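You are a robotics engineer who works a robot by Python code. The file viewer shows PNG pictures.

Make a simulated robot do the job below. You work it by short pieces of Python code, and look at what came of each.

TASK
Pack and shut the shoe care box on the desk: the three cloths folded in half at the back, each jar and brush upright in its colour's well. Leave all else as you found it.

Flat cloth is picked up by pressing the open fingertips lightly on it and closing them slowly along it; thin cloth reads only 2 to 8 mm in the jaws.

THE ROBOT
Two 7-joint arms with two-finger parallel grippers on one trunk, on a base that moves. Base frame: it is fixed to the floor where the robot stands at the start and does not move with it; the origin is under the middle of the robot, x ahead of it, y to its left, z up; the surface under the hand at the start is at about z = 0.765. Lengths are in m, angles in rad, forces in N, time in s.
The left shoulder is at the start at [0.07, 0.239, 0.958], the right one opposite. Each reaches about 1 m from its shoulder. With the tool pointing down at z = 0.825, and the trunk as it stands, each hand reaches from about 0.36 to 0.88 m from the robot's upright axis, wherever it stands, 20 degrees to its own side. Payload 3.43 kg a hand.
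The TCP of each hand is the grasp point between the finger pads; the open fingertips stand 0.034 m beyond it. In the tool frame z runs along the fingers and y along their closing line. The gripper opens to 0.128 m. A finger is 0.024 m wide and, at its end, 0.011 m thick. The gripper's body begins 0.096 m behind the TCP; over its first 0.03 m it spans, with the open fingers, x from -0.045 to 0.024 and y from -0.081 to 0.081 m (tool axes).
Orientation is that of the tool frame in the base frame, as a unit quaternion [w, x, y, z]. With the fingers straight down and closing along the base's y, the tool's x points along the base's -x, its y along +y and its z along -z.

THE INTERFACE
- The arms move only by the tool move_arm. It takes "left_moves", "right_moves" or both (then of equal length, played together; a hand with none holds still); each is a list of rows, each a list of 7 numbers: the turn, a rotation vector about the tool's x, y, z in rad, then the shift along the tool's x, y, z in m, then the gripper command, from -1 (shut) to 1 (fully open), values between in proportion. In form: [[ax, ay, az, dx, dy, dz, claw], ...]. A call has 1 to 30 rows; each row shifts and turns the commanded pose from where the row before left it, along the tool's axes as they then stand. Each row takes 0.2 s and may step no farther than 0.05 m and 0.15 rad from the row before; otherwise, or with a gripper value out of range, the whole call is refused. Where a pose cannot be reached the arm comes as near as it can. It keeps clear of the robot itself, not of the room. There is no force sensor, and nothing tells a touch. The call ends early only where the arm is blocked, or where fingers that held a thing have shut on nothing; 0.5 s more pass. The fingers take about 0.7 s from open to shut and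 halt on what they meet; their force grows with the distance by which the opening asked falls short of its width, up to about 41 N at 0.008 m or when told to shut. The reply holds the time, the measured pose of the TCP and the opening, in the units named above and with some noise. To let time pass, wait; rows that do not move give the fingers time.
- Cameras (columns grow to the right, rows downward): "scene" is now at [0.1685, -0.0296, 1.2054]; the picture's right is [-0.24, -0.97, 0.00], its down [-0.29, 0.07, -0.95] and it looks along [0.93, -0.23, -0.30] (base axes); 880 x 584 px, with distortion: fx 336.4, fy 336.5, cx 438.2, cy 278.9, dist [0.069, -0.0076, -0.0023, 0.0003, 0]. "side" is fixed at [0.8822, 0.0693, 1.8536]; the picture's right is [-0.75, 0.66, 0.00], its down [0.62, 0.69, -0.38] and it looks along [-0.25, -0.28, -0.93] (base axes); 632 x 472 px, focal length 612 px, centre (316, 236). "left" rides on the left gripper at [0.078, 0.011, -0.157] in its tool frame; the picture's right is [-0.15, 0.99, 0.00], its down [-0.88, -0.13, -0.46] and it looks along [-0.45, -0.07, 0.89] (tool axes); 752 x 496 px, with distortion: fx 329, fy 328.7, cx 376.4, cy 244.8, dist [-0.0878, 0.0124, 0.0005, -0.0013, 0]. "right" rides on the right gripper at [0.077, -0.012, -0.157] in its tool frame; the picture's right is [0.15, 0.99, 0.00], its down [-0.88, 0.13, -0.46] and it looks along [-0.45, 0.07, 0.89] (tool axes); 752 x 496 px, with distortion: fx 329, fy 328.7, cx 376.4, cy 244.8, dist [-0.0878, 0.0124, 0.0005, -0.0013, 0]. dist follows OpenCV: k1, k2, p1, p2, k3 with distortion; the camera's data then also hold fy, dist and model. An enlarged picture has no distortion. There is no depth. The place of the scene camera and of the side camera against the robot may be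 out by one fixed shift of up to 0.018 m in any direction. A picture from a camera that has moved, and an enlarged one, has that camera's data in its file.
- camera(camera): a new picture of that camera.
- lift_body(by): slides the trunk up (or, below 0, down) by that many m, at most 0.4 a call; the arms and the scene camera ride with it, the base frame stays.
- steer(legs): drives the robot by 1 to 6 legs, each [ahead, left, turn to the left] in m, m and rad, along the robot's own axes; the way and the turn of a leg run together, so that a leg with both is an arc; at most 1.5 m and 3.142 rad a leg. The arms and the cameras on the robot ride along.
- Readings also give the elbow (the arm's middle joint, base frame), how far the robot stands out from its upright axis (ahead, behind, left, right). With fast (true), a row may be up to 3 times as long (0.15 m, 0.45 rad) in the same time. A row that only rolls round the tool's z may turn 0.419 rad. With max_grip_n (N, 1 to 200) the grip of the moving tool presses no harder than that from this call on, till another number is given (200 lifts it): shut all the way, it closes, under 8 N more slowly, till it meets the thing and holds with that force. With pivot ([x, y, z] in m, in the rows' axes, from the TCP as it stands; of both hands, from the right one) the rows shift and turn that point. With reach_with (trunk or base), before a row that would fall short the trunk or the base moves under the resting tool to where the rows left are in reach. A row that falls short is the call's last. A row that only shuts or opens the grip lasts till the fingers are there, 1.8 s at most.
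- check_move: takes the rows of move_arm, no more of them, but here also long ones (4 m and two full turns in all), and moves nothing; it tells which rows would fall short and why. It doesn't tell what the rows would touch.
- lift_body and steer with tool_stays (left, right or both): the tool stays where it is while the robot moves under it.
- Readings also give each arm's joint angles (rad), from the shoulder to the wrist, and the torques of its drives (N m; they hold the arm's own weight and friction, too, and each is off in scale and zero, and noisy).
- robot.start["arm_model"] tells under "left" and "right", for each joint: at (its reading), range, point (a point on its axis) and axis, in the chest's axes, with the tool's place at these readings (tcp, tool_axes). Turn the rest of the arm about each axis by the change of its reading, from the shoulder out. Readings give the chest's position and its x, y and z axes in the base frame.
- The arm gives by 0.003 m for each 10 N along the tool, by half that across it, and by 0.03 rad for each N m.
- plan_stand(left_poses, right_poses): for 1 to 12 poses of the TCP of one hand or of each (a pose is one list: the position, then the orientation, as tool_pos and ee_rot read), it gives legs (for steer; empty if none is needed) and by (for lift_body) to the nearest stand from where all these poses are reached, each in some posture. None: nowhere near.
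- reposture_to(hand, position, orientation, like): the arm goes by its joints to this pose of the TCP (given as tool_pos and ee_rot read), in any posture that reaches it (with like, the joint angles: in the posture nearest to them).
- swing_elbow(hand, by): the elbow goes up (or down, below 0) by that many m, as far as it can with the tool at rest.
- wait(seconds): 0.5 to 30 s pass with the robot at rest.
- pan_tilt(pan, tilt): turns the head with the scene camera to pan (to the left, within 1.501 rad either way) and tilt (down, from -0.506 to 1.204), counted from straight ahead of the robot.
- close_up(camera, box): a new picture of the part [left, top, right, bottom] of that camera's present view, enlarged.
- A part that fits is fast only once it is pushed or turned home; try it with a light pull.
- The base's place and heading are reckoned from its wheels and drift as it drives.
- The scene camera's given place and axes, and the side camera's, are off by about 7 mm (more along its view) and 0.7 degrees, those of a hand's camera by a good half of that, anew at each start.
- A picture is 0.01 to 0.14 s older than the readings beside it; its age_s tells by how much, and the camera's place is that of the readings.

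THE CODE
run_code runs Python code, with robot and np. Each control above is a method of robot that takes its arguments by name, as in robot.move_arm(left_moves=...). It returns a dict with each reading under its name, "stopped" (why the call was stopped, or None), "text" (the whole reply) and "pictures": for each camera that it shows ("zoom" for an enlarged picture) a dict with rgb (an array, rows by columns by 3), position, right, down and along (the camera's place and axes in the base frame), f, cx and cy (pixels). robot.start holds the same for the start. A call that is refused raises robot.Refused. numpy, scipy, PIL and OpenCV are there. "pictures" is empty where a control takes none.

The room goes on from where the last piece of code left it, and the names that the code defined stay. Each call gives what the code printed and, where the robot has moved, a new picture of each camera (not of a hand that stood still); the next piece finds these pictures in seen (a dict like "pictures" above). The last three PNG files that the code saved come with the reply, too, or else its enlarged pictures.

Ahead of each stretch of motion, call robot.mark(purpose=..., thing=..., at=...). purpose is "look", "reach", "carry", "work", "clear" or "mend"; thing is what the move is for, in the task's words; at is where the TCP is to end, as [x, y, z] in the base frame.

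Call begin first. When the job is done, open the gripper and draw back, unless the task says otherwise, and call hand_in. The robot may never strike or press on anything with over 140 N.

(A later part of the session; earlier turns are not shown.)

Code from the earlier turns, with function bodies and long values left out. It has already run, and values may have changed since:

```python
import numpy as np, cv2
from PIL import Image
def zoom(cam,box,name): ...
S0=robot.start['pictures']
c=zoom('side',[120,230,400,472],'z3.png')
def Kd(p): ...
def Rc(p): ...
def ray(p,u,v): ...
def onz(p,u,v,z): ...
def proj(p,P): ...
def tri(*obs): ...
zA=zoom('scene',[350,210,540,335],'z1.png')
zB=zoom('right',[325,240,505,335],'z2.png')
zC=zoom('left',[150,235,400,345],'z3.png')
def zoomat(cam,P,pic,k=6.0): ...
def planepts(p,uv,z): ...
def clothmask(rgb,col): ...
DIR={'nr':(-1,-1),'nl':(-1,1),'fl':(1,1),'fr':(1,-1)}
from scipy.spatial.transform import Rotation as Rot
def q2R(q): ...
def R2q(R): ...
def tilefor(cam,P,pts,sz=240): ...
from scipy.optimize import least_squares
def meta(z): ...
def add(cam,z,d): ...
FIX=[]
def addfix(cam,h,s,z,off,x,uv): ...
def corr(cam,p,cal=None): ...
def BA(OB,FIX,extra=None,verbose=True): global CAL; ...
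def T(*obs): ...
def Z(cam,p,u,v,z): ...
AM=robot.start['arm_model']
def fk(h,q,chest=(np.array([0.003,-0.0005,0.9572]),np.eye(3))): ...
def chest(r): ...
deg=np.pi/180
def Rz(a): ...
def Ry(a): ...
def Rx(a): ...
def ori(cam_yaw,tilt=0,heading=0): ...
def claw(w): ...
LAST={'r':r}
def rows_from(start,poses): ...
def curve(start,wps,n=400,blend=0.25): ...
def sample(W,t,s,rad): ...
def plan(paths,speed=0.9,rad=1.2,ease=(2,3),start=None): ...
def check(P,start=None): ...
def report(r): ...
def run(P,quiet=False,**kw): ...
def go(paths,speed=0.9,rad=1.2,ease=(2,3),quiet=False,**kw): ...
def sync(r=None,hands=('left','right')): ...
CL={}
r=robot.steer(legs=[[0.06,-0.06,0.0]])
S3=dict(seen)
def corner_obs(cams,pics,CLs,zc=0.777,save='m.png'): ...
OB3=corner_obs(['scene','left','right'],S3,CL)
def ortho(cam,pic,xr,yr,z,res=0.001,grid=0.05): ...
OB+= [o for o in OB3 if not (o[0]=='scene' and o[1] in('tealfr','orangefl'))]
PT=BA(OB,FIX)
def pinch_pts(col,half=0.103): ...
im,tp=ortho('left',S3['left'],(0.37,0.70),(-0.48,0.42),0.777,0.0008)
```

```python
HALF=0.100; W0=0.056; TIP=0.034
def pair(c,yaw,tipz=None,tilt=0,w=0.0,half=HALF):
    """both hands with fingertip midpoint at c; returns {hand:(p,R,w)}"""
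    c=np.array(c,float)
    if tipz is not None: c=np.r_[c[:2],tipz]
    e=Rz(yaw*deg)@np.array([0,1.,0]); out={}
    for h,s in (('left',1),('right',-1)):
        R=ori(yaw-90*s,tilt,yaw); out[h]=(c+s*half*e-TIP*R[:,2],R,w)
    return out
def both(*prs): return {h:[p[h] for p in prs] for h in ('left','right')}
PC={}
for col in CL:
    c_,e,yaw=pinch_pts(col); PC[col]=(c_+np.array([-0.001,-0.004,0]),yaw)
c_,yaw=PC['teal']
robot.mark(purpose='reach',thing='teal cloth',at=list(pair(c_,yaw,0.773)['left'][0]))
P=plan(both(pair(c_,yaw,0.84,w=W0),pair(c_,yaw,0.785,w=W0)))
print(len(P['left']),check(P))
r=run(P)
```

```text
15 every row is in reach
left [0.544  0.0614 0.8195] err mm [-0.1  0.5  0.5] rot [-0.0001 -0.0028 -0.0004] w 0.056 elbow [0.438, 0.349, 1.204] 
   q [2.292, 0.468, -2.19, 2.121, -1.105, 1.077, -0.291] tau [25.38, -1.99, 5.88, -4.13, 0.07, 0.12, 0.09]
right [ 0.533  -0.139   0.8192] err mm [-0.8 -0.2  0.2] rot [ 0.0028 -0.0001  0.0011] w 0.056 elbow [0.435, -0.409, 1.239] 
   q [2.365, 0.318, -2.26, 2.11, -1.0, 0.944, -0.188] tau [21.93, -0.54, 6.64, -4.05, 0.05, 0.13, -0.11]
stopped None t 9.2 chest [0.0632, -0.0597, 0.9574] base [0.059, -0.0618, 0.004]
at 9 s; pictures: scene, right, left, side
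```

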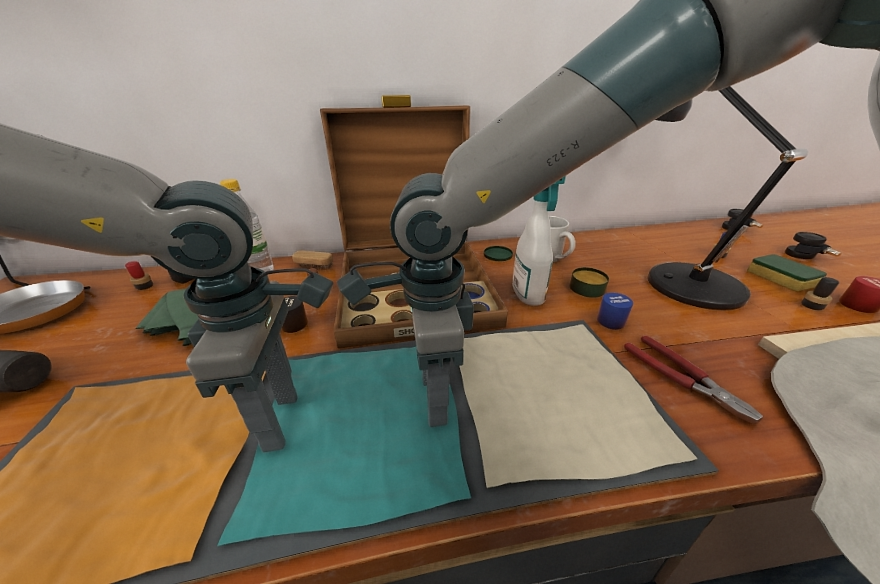

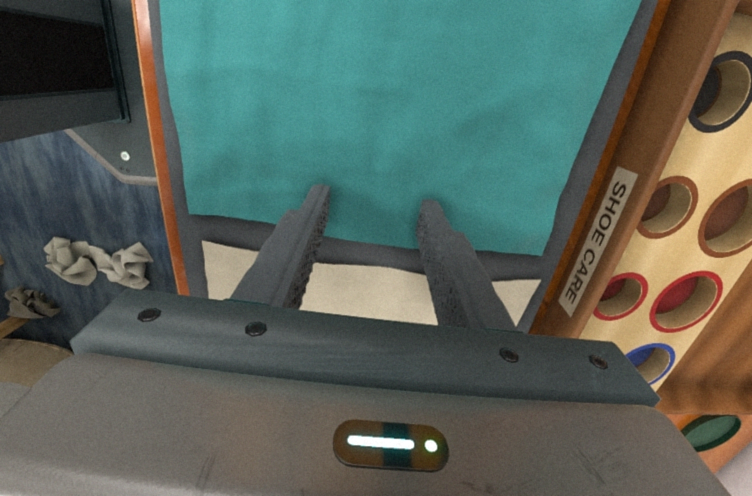

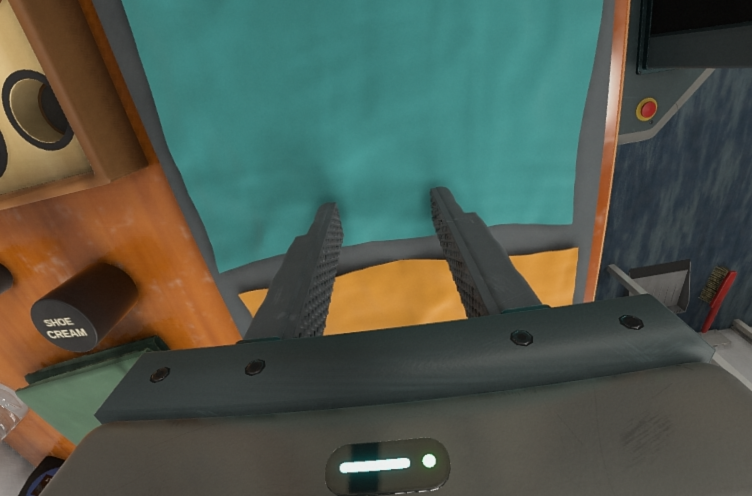

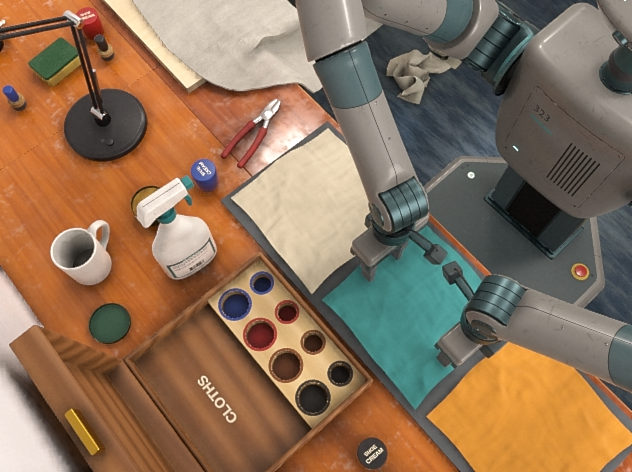

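```python
S4=dict(seen)
o1=corner_obs(['left'],S4,{'teal':{k:CL['teal'][k] for k in('nl','fl')},'orange':{k:CL['orange'][k] for k in('nr','fr')}},save='m1.png')
o2=corner_obs(['right'],S4,{'teal':{k:CL['teal'][k] for k in('nr','fr')},'cream':{k:CL['cream'][k] for k in('nl','fl')}},save='m2.png')
Image.fromarray(np.vstack([np.array(Image.open('m1.png')),np.array(Image.open('m2.png'))])).save('m1.png')
z1=zoom('scene',[270,240,410,332],'m2.png')
z2=zoom('side',[390,220,500,302],'m3.png')
```

```text
left teal nl [ 1.3 -0.5]
left teal fl [1.7 0.6]
left orange nr [ 1.5 -1. ]
left orange fr [ 1.2 -0.3]
right teal nr [-0.1 -0.2]
right teal fr [-0.9  0.6]
right cream nl [0.1 0.2]
right cream fl [-1.   1.2]
at 9 s; pictures: m1.png, m2.png, m3.png
```

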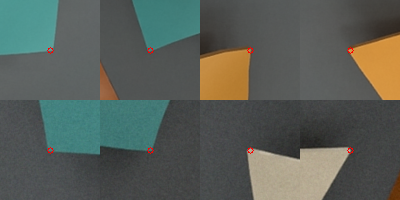

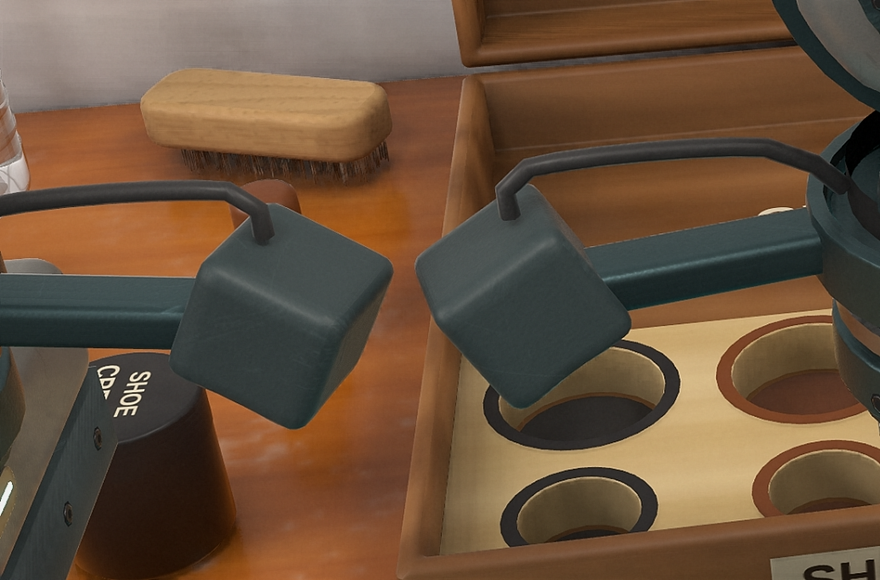

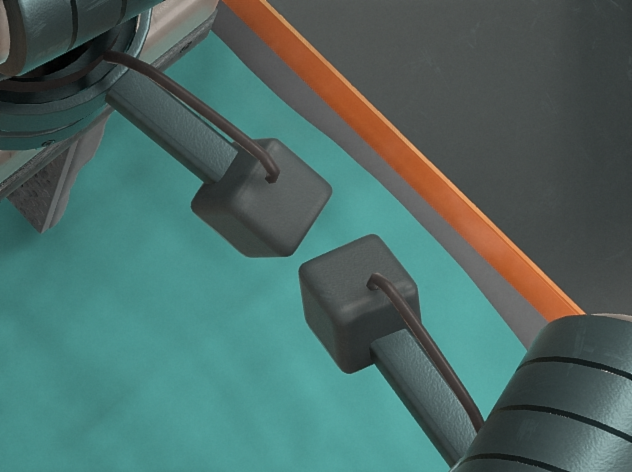

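```python
OB+=o1+o2
HALF=0.104
def pair(c,yaw,tipz=None,tilt=0,w=0.0,half=None,lean=0):
    half=half or HALF; c=np.array(c,float)
    if tipz is not None: c=np.r_[c[:2],tipz]
    e=Rz(yaw*deg)@np.array([0,1.,0]); out={}
    for h,s in (('left',1),('right',-1)):
        R=ori(yaw-90*s,tilt,yaw)@Ry(lean*deg); out[h]=(c+s*half*e-TIP*R[:,2],R,w)
    return out
print(pair(c_,yaw,0.78,lean=3)['left'][1][:,2])
r=run(both(pair(c_,yaw,0.780,w=W0),pair(c_,yaw,0.776,w=W0),pair(c_,yaw,0.7735,w=W0)))
```

```text
[-0.0027 -0.0523 -0.9986]
left [0.5443 0.0651 0.8087] err mm [-0.   0.2  1.2] rot [ 0.0013 -0.0043 -0.0004] w 0.056 elbow [0.441, 0.35, 1.199] 
   q [2.279, 0.469, -2.206, 2.129, -1.131, 1.059, -0.283] tau [24.67, -2.07, 5.66, -3.9, 0.06, 0.09, 0.06]
right [ 0.5329 -0.1428  0.8083] err mm [-0.6  0.   0.8] rot [0.0001 0.0028 0.0011] w 0.056 elbow [0.446, -0.42, 1.222] 
   q [2.314, 0.346, -2.227, 2.121, -1.065, 0.976, -0.141] tau [21.01, -1.52, 6.73, -2.98, -0.09, 0.01, -0.08]
stopped None t 10.2 chest [0.0631, -0.0596, 0.957] base [0.059, -0.0617, 0.004]
at 10 s; pictures: scene, right, left, side
```

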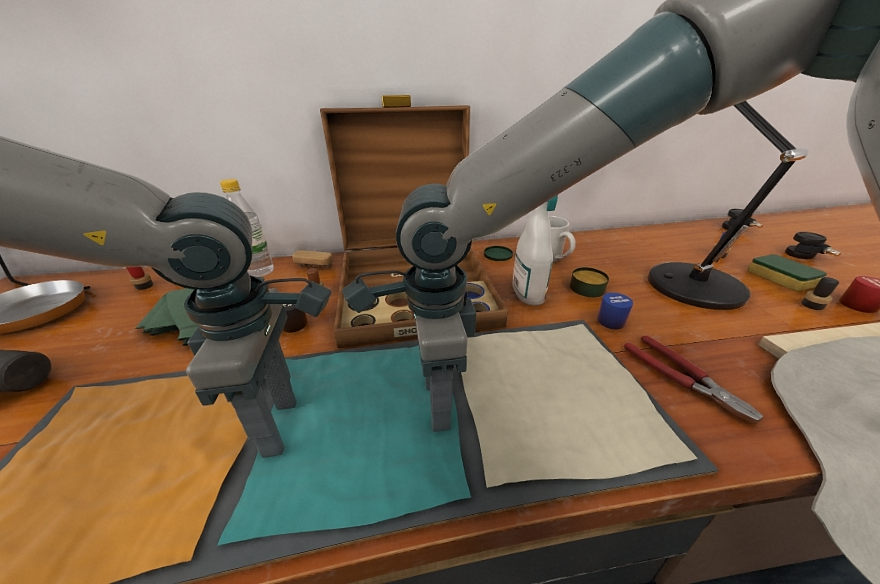

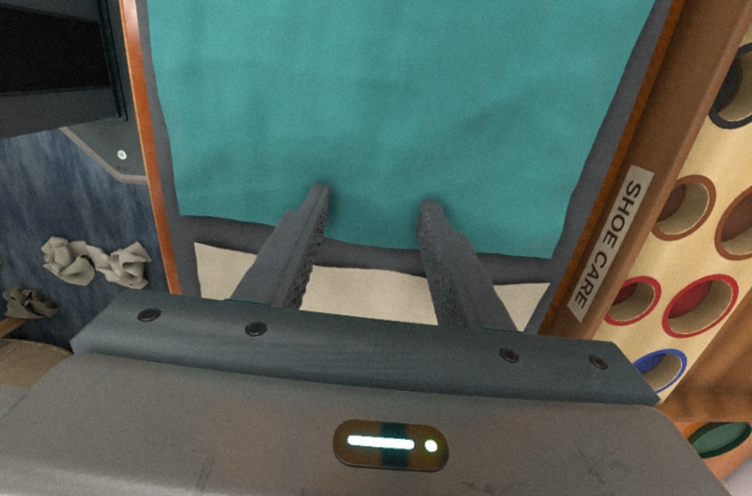

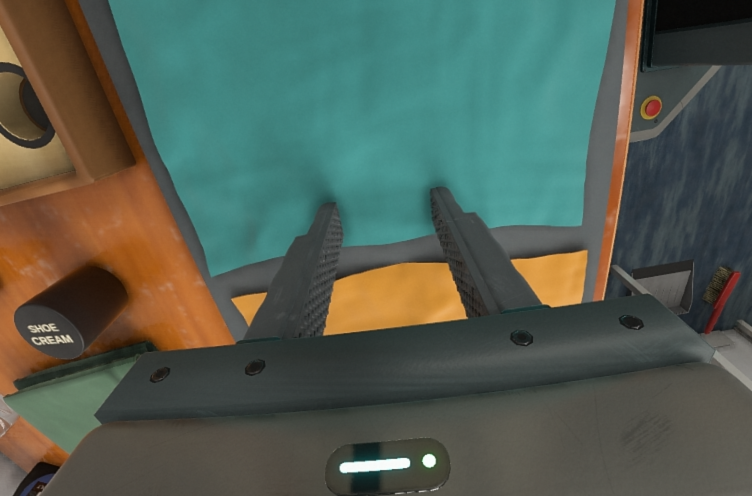

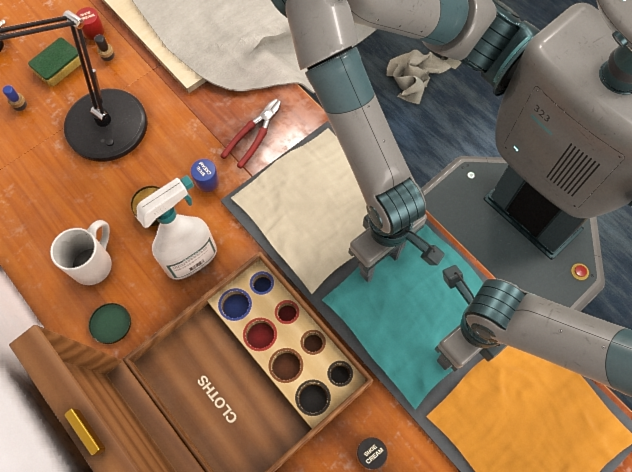

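```python
r=run(both(pair(c_,yaw,0.772,w=W0)))
```

```text
left [0.5442 0.0651 0.8083] err mm [-0.1  0.2  2.3] rot [ 0.0013 -0.0043 -0.0018] w 0.0559 elbow [0.442, 0.35, 1.199] 
   q [2.278, 0.471, -2.206, 2.131, -1.131, 1.059, -0.283] tau [23.09, -1.45, 4.87, -3.83, 0.14, 0.16, -0.01]
right [ 0.5328 -0.1428  0.8082] err mm [-0.7  0.   2.2] rot [0.     0.     0.0011] w 0.056 elbow [0.446, -0.42, 1.222] 
   q [2.314, 0.344, -2.227, 2.121, -1.065, 0.976, -0.14] tau [20.11, -1.66, 5.98, -2.93, -0.01, -0.26, -0.01]
stopped None t 10.7 chest [0.0629, -0.0597, 0.9571] base [0.059, -0.0618, 0.004]
at 11 s; pictures: scene, side
```

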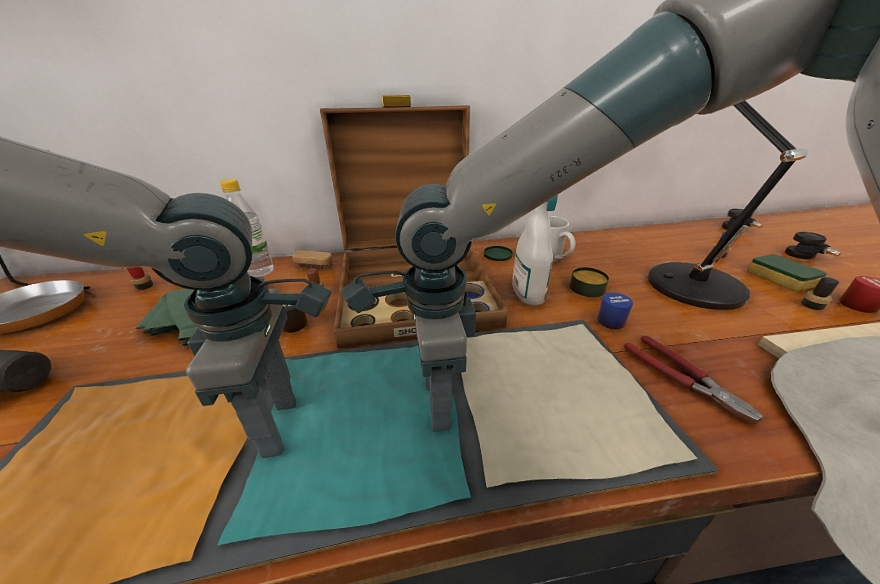

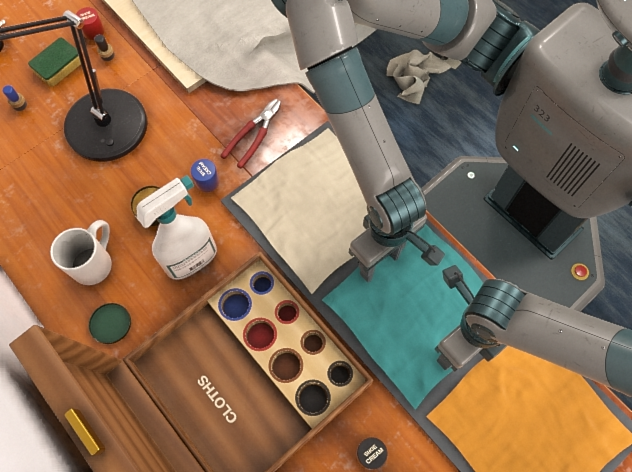

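```python
robot.mark(purpose='work',thing='teal cloth',at=list(pair(c_,yaw,0.772)['left'][0]))
r=run(both(*[pair(c_,yaw,0.772,w=w) for w in (0.050,0.043,0.036,0.029,0.022,0.015,0.007,0.0,0.0)]))
```

```text
left [0.5441 0.0652 0.8083] err mm [-0.2  0.3  2.3] rot [-0.0028  0.0001 -0.0018] w 0.0018 elbow [0.442, 0.351, 1.197] 
   q [2.276, 0.473, -2.204, 2.128, -1.127, 1.063, -0.288] tau [23.47, -1.27, 4.92, -3.37, 0.15, 0.41, -0.01]
right [ 0.5325 -0.1424  0.8083] err mm [-1.   0.4  2.3] rot [0.0043 0.0013 0.0039] w 0.0021 elbow [0.446, -0.421, 1.221] 
   q [2.313, 0.347, -2.225, 2.121, -1.065, 0.974, -0.143] tau [19.71, -0.02, 4.76, -2.75, -0.43, 0.37, -0.18]
stopped None t 12.8 chest [0.0627, -0.0596, 0.957] base [0.0589, -0.0617, 0.004]
at 13 s; pictures: scene, right, left, side
```

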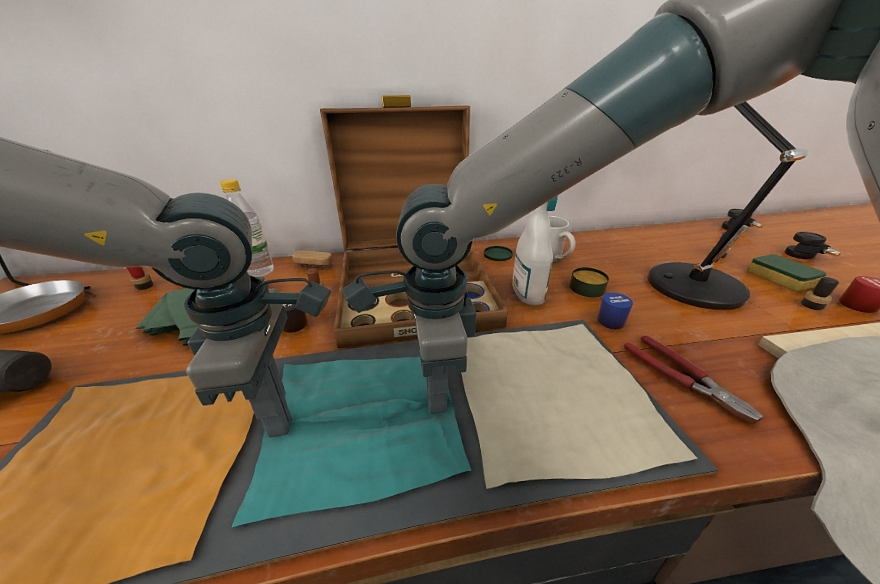

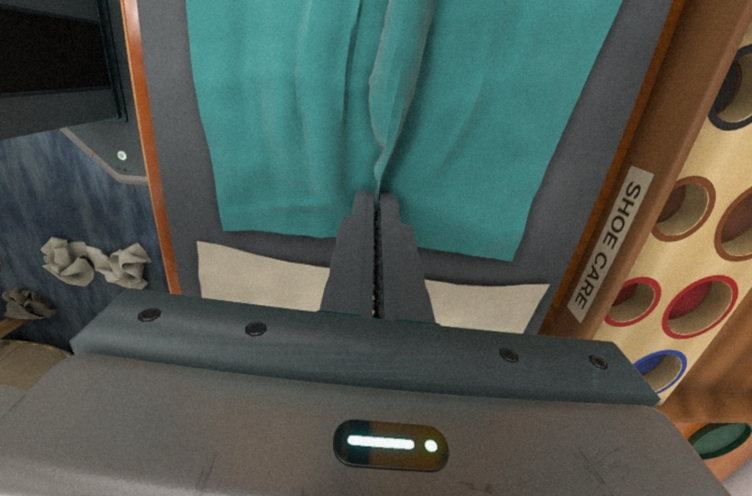

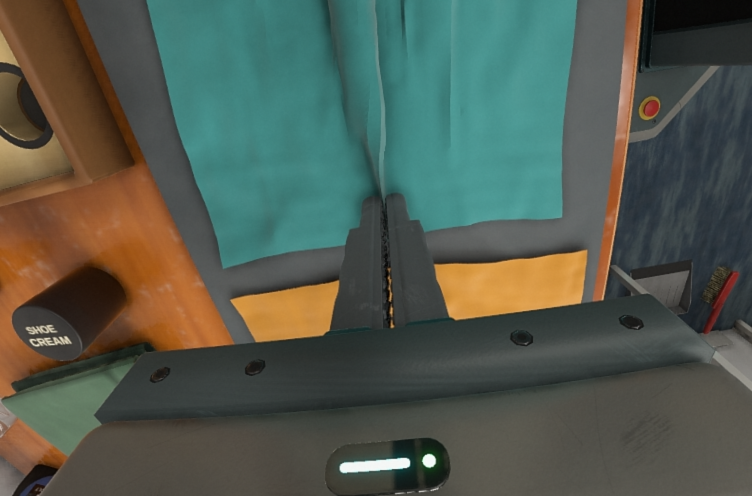

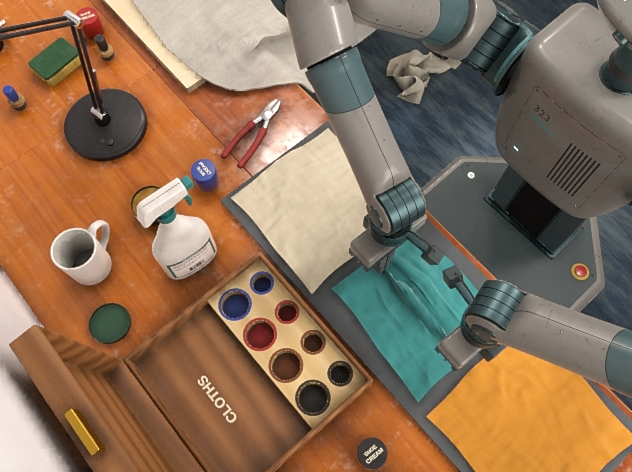

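```python
BYAW=-1.4
def boxpt(u,v,z):   # u: from the tray's back edge towards the hinge, v: left of the box's middle
    return np.r_[(np.array([0.817,-0.1545,0])+Rz(BYAW*deg)@np.array([u,v,0]))[:2],z]
robot.mark(purpose='carry',thing='teal cloth',at=list(pair(boxpt(0.05,0,0.795),BYAW,tilt=45)['left'][0]))
P=plan(both(pair(c_,yaw,0.90,lean=2),pair([0.63,-0.14,0.94],BYAW,tilt=15,lean=3)),speed=0.55)
print(len(P['left']),check(P))
r=run(P)
```

```text
12 every row is in reach
left [ 0.6239 -0.0344  0.9732] err mm [ 0.1 -0.4  0.4] rot [-0.0013 -0.     -0.0017] w 0.0018 elbow [0.412, 0.279, 1.265] 
   q [2.435, 0.302, -2.04, 1.794, -1.021, 1.168, -0.342] tau [25.34, 1.58, 5.36, -5.85, -0.14, 0.24, 0.09]
right [ 0.6183 -0.2462  0.973 ] err mm [-0.3 -0.7  0.2] rot [-0.0033  0.0013 -0.0014] w 0.0021 elbow [0.356, -0.5271, 1.242] 
   q [2.52, 0.623, -2.168, 1.943, -1.08, 1.222, -0.478] tau [19.35, -6.58, 8.31, -5.24, -0.31, 0.02, -0.07]
stopped None t 16.2 chest [0.0631, -0.0605, 0.957] base [0.059, -0.0618, 0.004]
at 16 s; pictures: scene, right, left, side
```

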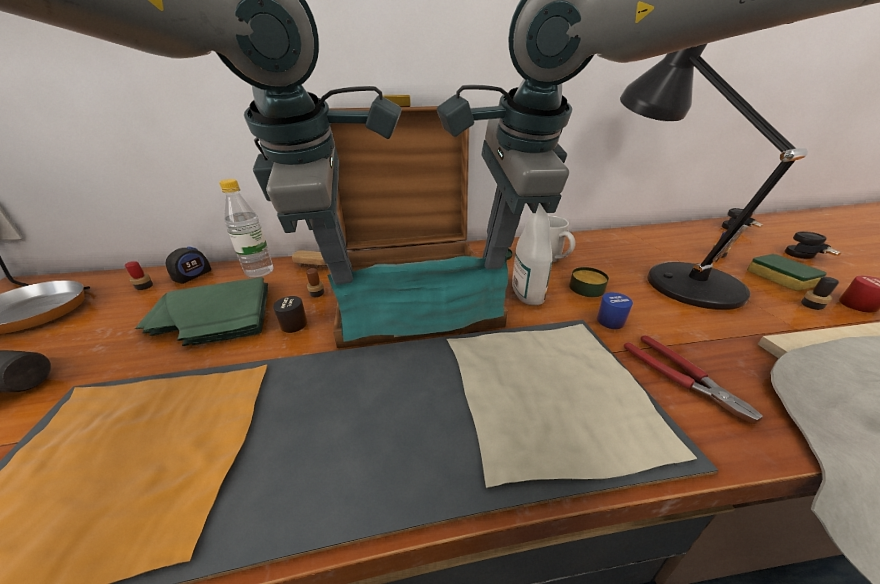

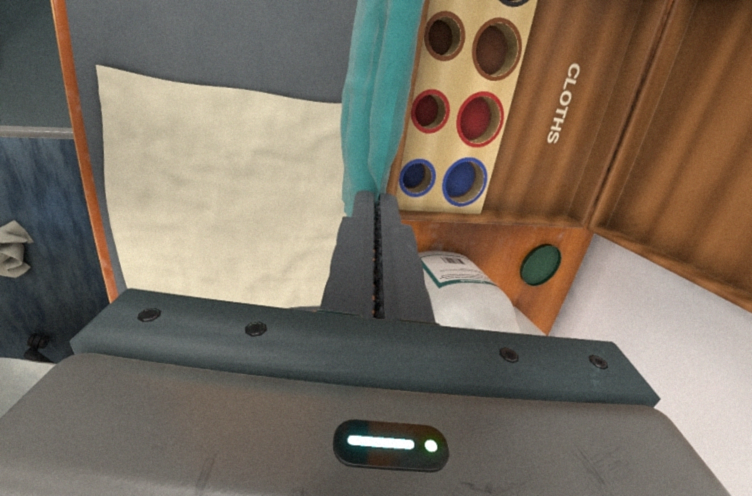

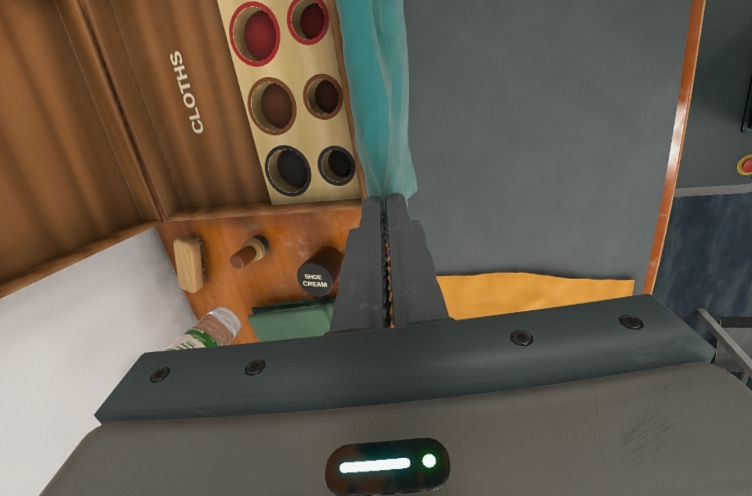

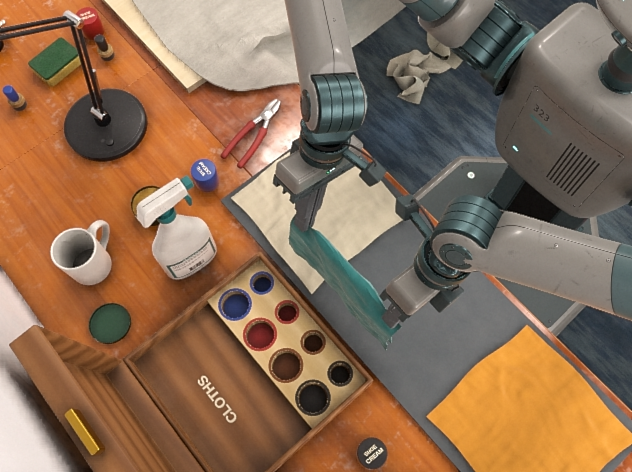

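```python
S5=dict(seen)
h1=zoom('scene',[310,235,530,365],'z1.png')
h2=zoom('side',[270,210,430,360],'z2.png')
h3=zoom('right',[330,0,670,250],'z3.png')
h4=zoom('left',[90,0,430,250],'z4.png')
Image.fromarray(np.vstack([h3['rgb'],h4['rgb']])).save('z3.png')
import os; os.remove('z4.png')
```

```text
at 16 s; pictures: z1.png, z2.png, z3.png
```

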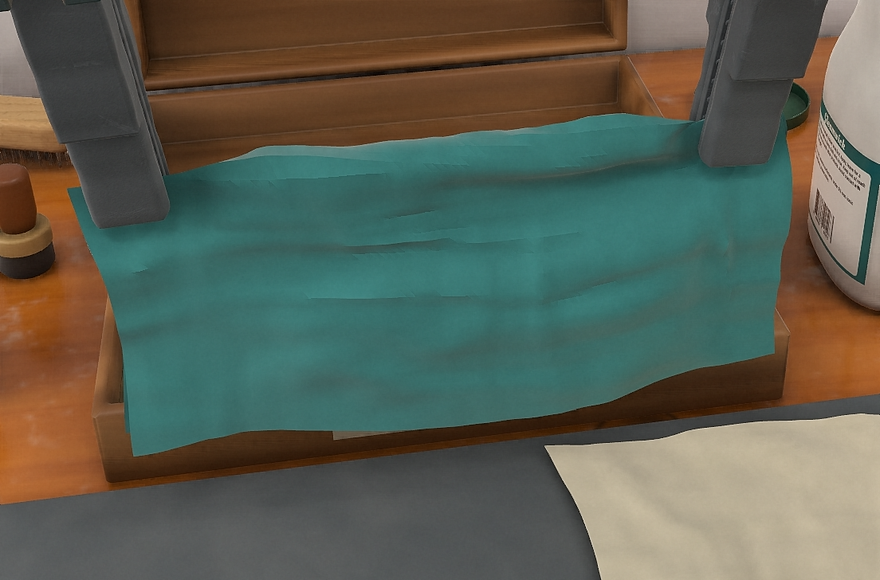

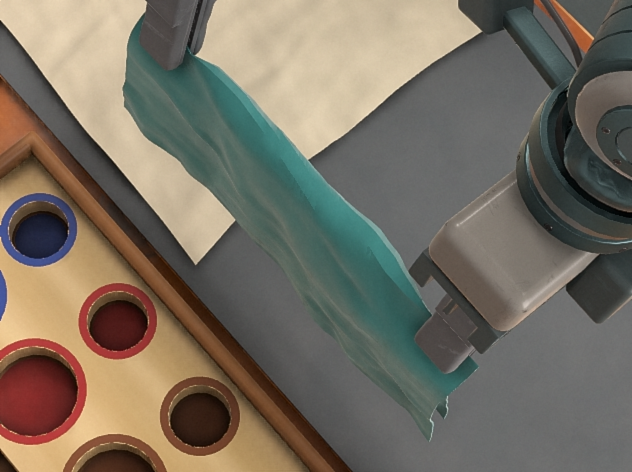

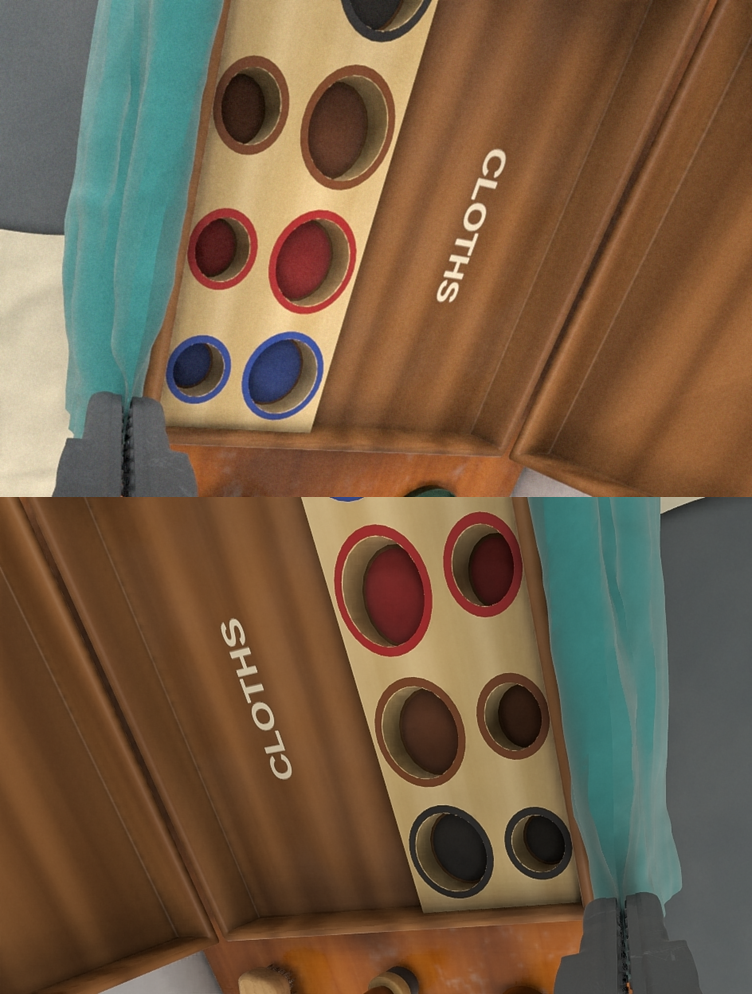

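```python
print('hang L',T(('scene',h1,134,456),('side',h2,445,420)),T(('scene',h1,134,456),('side',h2,430,441)),'R',T(('scene',h1,774,353),('side',h2,123,95)))
print('top L',T(('scene',h1,68,189),('side',h2,478,366)))
from scipy.ndimage import map_coordinates, gaussian_filter1d
def ringfit(cam,pic,C,r0,span=0.002,minfrac=0.45,iters=3):
    p=corr(cam,pic); C=np.array(C,float); img=pic['rgb'].astype(float); H,W=img.shape[:2]
    th=np.linspace(0,2*np.pi,120,endpoint=False); rr=r0
    for it in range(iters):
        ds=np.arange(-span,span+1e-9,0.0001)+rr
        X=C+np.stack([np.outer(np.cos(th),ds),np.outer(np.sin(th),ds),np.zeros((len(th),len(ds)))],-1)
        uv=proj(p,X.reshape(-1,3)); ok=((uv[:,0]>1)&(uv[:,0]<W-2)&(uv[:,1]>1)&(uv[:,1]<H-2)).reshape(len(th),-1).all(1)
        prof=np.stack([map_coordinates(img[...,k],[uv[:,1],uv[:,0]],order=1) for k in range(3)],-1).reshape(len(th),-1,3)
        g=gaussian_filter1d(prof,2,axis=1,order=1); gg=g[...,1]+0.5*g[...,0]
        i=gg.argmax(1); s=gg.max(1); out=prof[:,-3]
        ok&=(s>2)&(i>1)&(i<len(ds)-2)&(out[:,0]>out[:,2]+15)&(out[:,1]>0.72*out[:,0])
        if ok.mean()<minfrac: return None
        Q=C[:2]+np.c_[np.cos(th),np.sin(th)][ok]*ds[i][ok,None]
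        s_=least_squares(lambda x:np.linalg.norm(Q-x[:2],axis=1)-x[2],[*C[:2],rr],loss='cauchy',f_scale=0.0002,x_scale=0.001)
        C[:2]=s_.x[:2]; rr=s_.x[2]
    return C,rr,ok.mean(),np.median(np.abs(s_.fun))
WN=['bb','br','bn','bk','sb','sr','sn','sk']
RO={'b':0.0295,'s':0.021}
def wellobs(cam,pic,verbose=True):
    out=[]
    for n in WN:
        f=ringfit(cam,pic,PT[n],RO[n[0]],span=0.0022,minfrac=0.7)
        if f and f[3]<0.0003:
            u,v=proj(corr(cam,pic),f[0])[0]; out.append((cam,n,meta(pic),u,v))
            if verbose: print(cam,n,np.round(1000*(f[0]-PT[n]),1)[:2],'r',round(f[1],4),round(f[2],2),round(1000*f[3],2))
    return out
new=wellobs('right',h3)+wellobs('left',h4)+wellobs('side',c)+wellobs('right',zB)+wellobs('scene',zA)+wellobs('left',zC)
```

```text
hang L (array([ 0.6329, -0.0198,  0.829 ]), [0.0003, 0.0003]) (array([ 0.6447, -0.0179,  0.819 ]), [0.0003, 0.0003]) R (array([ 0.6381, -0.2765,  0.832 ]), [0.0, 0.0])
top L (array([ 0.6306, -0.0174,  0.9481]), [0.0002, 0.0002])
right bb [0.3 1.1] r 0.0302 1.0 0.1
right br [0.4 0.7] r 0.0302 1.0 0.1
right bn [0.2 0.8] r 0.0303 1.0 0.1
right sn [0.5 1. ] r 0.0223 0.88 0.0
left bn [ 2.3 -0.7] r 0.0304 1.0 0.09
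left bk [ 2.8 -0.9] r 0.0303 1.0 0.09
side bb [ 0.2 -0.5] r 0.0302 1.0 0.1
side br [ 0.  -0.9] r 0.0302 1.0 0.1
side bn [-0.2 -0.6] r 0.0302 1.0 0.1
side bk [ 0.1 -0.7] r 0.0302 1.0 0.1
side sb [-0.1 -0.4] r 0.0222 1.0 0.1
side sr [ 0.4 -0.1] r 0.0223 1.0 0.11
side sn [ 0.4 -0.2] r 0.0223 1.0 0.1
side sk [ 0.3 -0.7] r 0.0223 1.0 0.1
right bb [0.5 0. ] r 0.0303 1.0 0.01
right br [ 0.6 -0.2] r 0.0303 1.0 0.1
right bn [0.3 0. ] r 0.0303 1.0 0.1
right bk [ 0.8 -0. ] r 0.0303 1.0 0.09
right sb [-0.1  0. ] r 0.0223 0.83 0.01
right sr [0.2 0.2] r 0.0223 0.82 0.01
right sn [0.4 0.1] r 0.0223 0.82 0.01
right sk [1.1 0.3] r 0.0223 0.82 0.01
scene bb [1.2 0.3] r 0.0303 1.0 0.1
scene br [ 1.5 -0.1] r 0.0303 1.0 0.1
scene bn [1.2 0.2] r 0.0304 1.0 0.09
scene bk [1.8 0.2] r 0.0303 1.0 0.09
left bn [-0.3 -0.1] r 0.0303 0.86 0.1
left bk [ 0.1 -0.3] r 0.0303 1.0 0.1
left sk [ 0.5 -0.3] r 0.0223 0.82 0.09
at 16 s; pictures: none, as the robot has not moved
```

```python
OB=[o for o in OB if o[1] not in WN]+new+wellobs('left',S5['left'],False)+wellobs('right',S5['right'],False)
def ik(h,p,R,q0,ch,swivel=None):
    rng=np.array(AM[h]['range'])
    def f(q):
        P_,R_,pts,_=fk(h,q,ch); e=[*(P_-p)*100,*Rot.from_matrix(R_@R.T).as_rotvec()*30,*(q-q0)*0.05]
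        if swivel is not None: e.append(10*(swv(h,pts)-swivel))
        return np.array(e)
    s=least_squares(f,np.clip(q0,rng[:,0]+1e-3,rng[:,1]-1e-3),bounds=(rng[:,0],rng[:,1])); return s.x,fk(h,s.x,ch)
def swv(h,pts):
    a=pts[5]-pts[1]; a/=np.linalg.norm(a); e=pts[3]-pts[1]; e-=a*(a@e)
    up=np.array([0,0,1.])-a*a[2]; up/=np.linalg.norm(up); out=np.cross(up,a)*(1 if h=='left' else -1)
    return np.arctan2(e@out,e@up)
def seg(a,b,n=12): return np.linspace(np.array(a,float),np.array(b,float),n)
OBST={'spray':[(seg((0.735,-0.391,1.018),(0.815,-0.393,1.018)),0.018),(seg((0.745,-0.391,0.96),(0.75,-0.391,1.0)),0.012),(seg((0.782,-0.392,0.9),(0.785,-0.392,1.0)),0.022),(seg((0.765,-0.392,0.77),(0.765,-0.392,0.88)),0.033),(seg((0.80,-0.392,0.77),(0.80,-0.392,0.88)),0.033)],
 'lamp':[(seg((0.735,-0.747,0.79),(0.691,-0.756,1.037),20),0.022),(seg((0.691,-0.756,1.037),(0.84,-0.70,1.22),20),0.016),(seg((0.85,-0.69,1.22),(0.88,-0.66,1.13)),0.07)],
 'bottle':[(seg((0.99,0.19,0.77),(0.99,0.19,0.98)),0.034)]}
def armballs(h,p,R,pts,w=0.128):
    B=[(x,0.06) for x in seg(pts[1],pts[3])]+[(x,0.055) for x in seg(pts[3],pts[5])]+[(x,0.05) for x in seg(pts[5],p-0.16*R[:,2],5)]
    loc=[((x,y,z),0.012) for x in(-0.014,0.014) for y in np.linspace(-0.07,0.07,7) for z in (-0.106,-0.125,-0.145)]
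    loc+=[((-0.05,y,z),0.018) for y in(-0.01,0.01) for z in(-0.112,-0.14)]+[((0.082,0.0,-0.165),0.028)]
    loc+=[((0,s*(w/2+0.007),z),0.012) for s in(-1,1) for z in np.linspace(-0.09,0.024,7)]
    return B+[(p+R@np.array(l),rr) for l,rr in loc]
def clearance(h,poses,swivels=None,step=2):
    r=LAST['r']; ch=chest(r); q=np.array(r[h+'_joint angles']); s0=swv(h,fk(h,q,ch)[2]); out={}
    for sw in (swivels or [s0]):
        q=np.array(r[h+'_joint angles']); best={k:9 for k in OBST}
        for p,R,w in poses[::step]+[poses[-1]]:
            q,(P_,R_,pts,_)=ik(h,p,R,q,ch,sw); B=armballs(h,p,R,pts,w); X=np.array([b[0] for b in B]); rad=np.array([b[1] for b in B])
            for k,parts in OBST.items():
                for Q,rq in parts: best[k]=min(best[k],(np.linalg.norm(X[:,None]-Q[None],axis=2)-rad[:,None]-rq).min())
        out[round(float(sw),2)]={k:round(float(v),3) for k,v in best.items() if v<0.15}
    return out,q
V0=0.005
def lay(dz=0,v=V0):
    L=lambda u,z,t:pair(boxpt(u,v,z+dz),BYAW,tilt=t,lean=3)
    return [L(0.0,0.94,35),L(0.142,0.905,45)],[L(0.14,0.882,45),L(0.11,0.858,45),L(0.07,0.823,45),L(0.042,0.797,45),L(0.030,0.792,45)]
A_,B_=lay()
P=plan(both(*A_,*B_),speed=0.6); print(check(P)); print(clearance('right',P['right'],[0.5,0.8,1.1,1.4]))
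print('swivel now',[swv(h,fk(h,LAST['r'][h+'_joint angles'],chest(LAST['r']))[2]) for h in AM])
```

```text
every row is in reach
({0.5: {'spray': 0.035}, 0.8: {'spray': 0.035}, 1.1: {'spray': 0.033}, 1.4: {'spray': 0.02}}, array([ 1.7717,  0.6914, -1.7886,  1.8224, -2.196 ,  1.1235, -0.2374]))
swivel now [np.float64(0.8759473575208744), np.float64(1.042855752808925)]
at 16 s; pictures: scene, side
```

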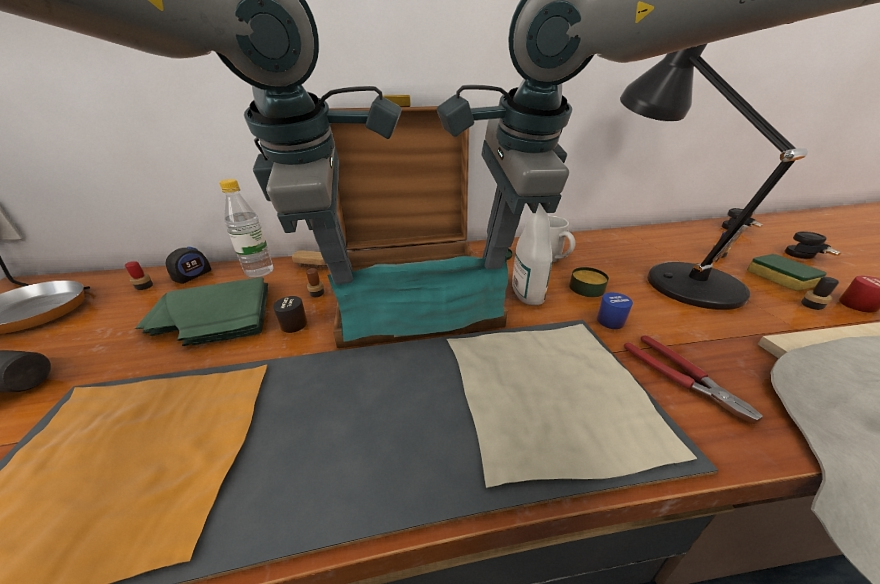

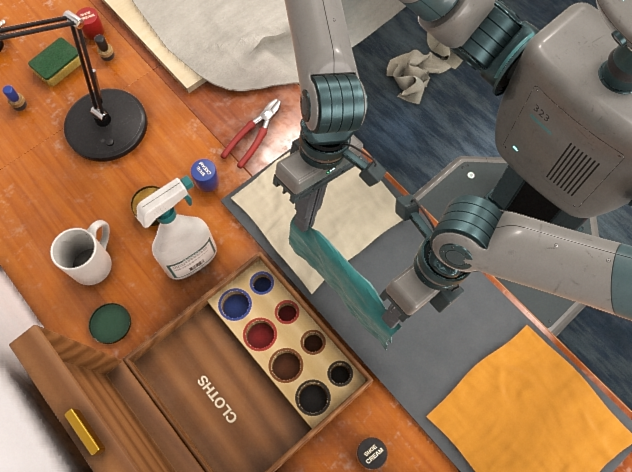

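```python
r=go(both(*A_),speed=0.65)
print('swivel',[swv(h,fk(h,r[h+'_joint angles'],chest(r))[2]) for h in AM])
```

```text
left [ 0.9379 -0.046   0.9299] err mm [0.2 0.6 0.9] rot [ 0.0014  0.0025 -0.0039] w 0.0019 elbow [0.515, 0.193, 1.146] 
   q [2.07, 0.094, -2.161, 1.115, -1.541, 0.834, -0.504] tau [35.06, 2.62, 4.74, -6.23, -0.46, -0.04, 0.09]
right [ 0.9321 -0.2584  0.9287] err mm [-0.4 -0.3 -0.3] rot [0.0001 0.0022 0.0013] w 0.0021 elbow [0.483, -0.454, 1.147] 
   q [2.11, 0.431, -2.182, 1.318, -1.62, 0.798, -0.585] tau [29.51, -2.17, 7.74, -4.78, -0.71, -0.3, -0.09]
stopped None t 19.3 chest [0.0644, -0.0605, 0.957] base [0.0589, -0.0618, 0.004]
swivel [np.float64(0.8816598813213026), np.float64(1.0102548731325434)]
at 19 s; pictures: scene, right, left, side
```

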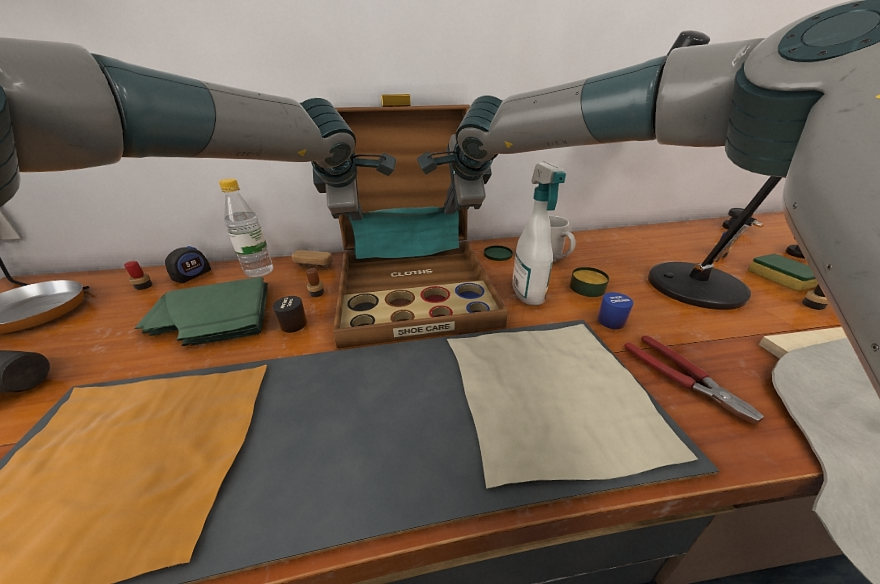

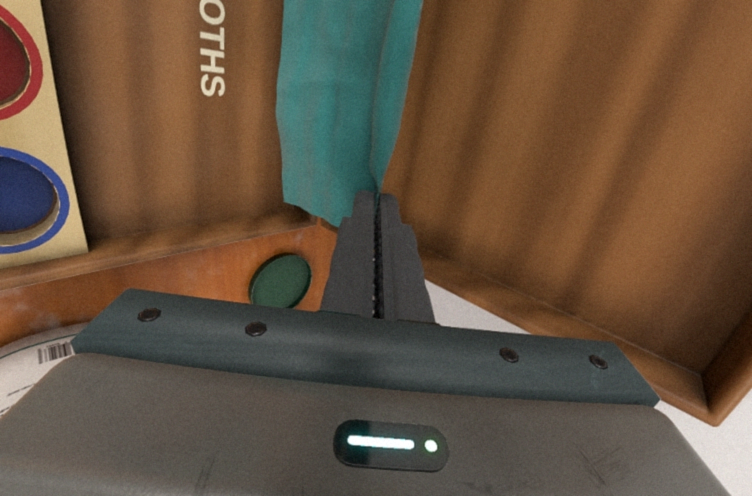

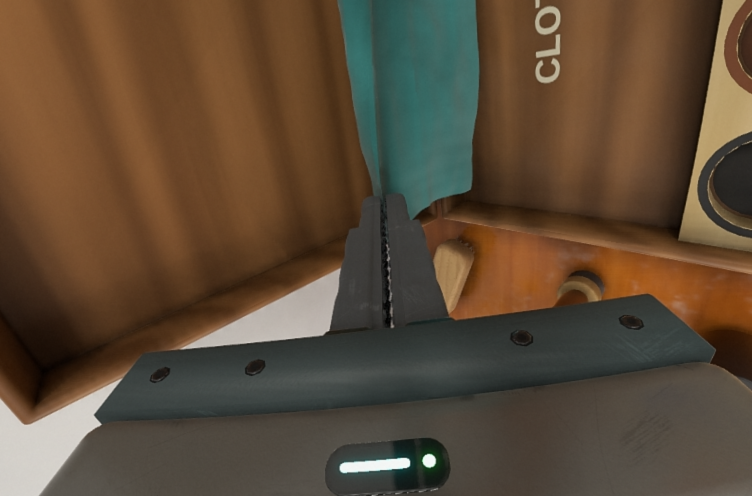

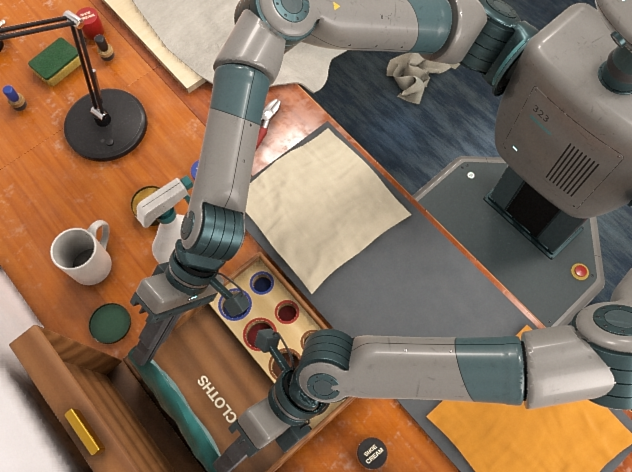

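```python
S6=dict(seen)
h1=zoom('scene',[325,185,495,297],'z1.png')
def tobox(P): return np.r_[(Rz(-BYAW*deg)@(np.array(P)-np.array([0.817,-0.1545,0])))[:2],P[2]]
for cam,uv,uv2 in (('left',(471,190),(356,258)),('right',(283,203),(459,248))):
    X,e=T((cam,S6[cam],*uv),('scene',S6['scene'],*uv2)); print(cam,tobox(X),e)
print('S of CLOTHS',T(('right',S6['right'],203,93),('right',h3,437,300),('left',h4,241,121)))
X,e=T(('left',S6['left'],536,79),('left',h4,273,280),('right',h3,488,150)); print('C',X,e)
```

```text
left [0.1508 0.1268 0.7943] [0.0, 0.0]
right [ 0.138  -0.1249  0.8037] [0.0008, 0.0008]
S of CLOTHS (array([ 0.9033, -0.2037,  0.7711]), [0.0013, 0.0003, 0.0016])
C [ 0.9248 -0.1103  0.7616] [0.0028, 0.0069, 0.0094]
at 19 s; pictures: z1.png
```

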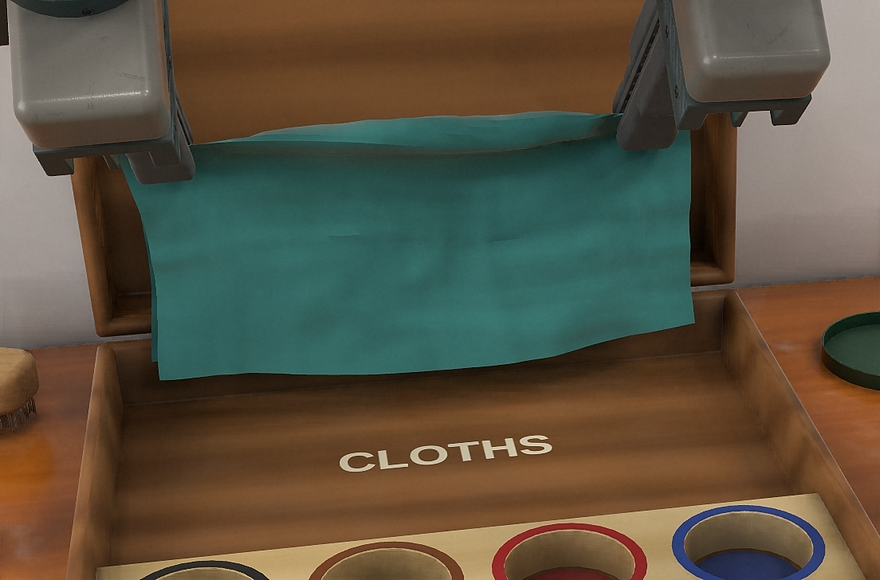

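```python
r=go(both(*B_),speed=0.4,rad=0.3,ease=(1,2))
```

```text
left [ 0.8261 -0.0434  0.817 ] err mm [0.4 0.5 1. ] rot [ 0.0006  0.0007 -0.0057] w 0.0019 elbow [0.517, 0.249, 1.129] 
   q [2.03, 0.225, -2.161, 1.674, -2.046, 0.915, 0.105] tau [33.1, 1.14, 5.99, -4.4, -0.42, 0.41, 0.05]
right [ 0.82   -0.2559  0.8153] err mm [-0.5 -0.5 -0.7] rot [0.0014 0.0035 0.0019] w 0.0021 elbow [0.467, -0.526, 1.0971] 
   q [2.012, 0.62, -2.136, 1.836, -2.138, 0.922, -0.072] tau [26.73, -3.37, 9.48, -2.57, -0.61, 0.29, -0.14]
stopped None t 22.2 chest [0.064, -0.0606, 0.9566] base [0.059, -0.0618, 0.004]
at 22 s; pictures: scene, right, left, side
```

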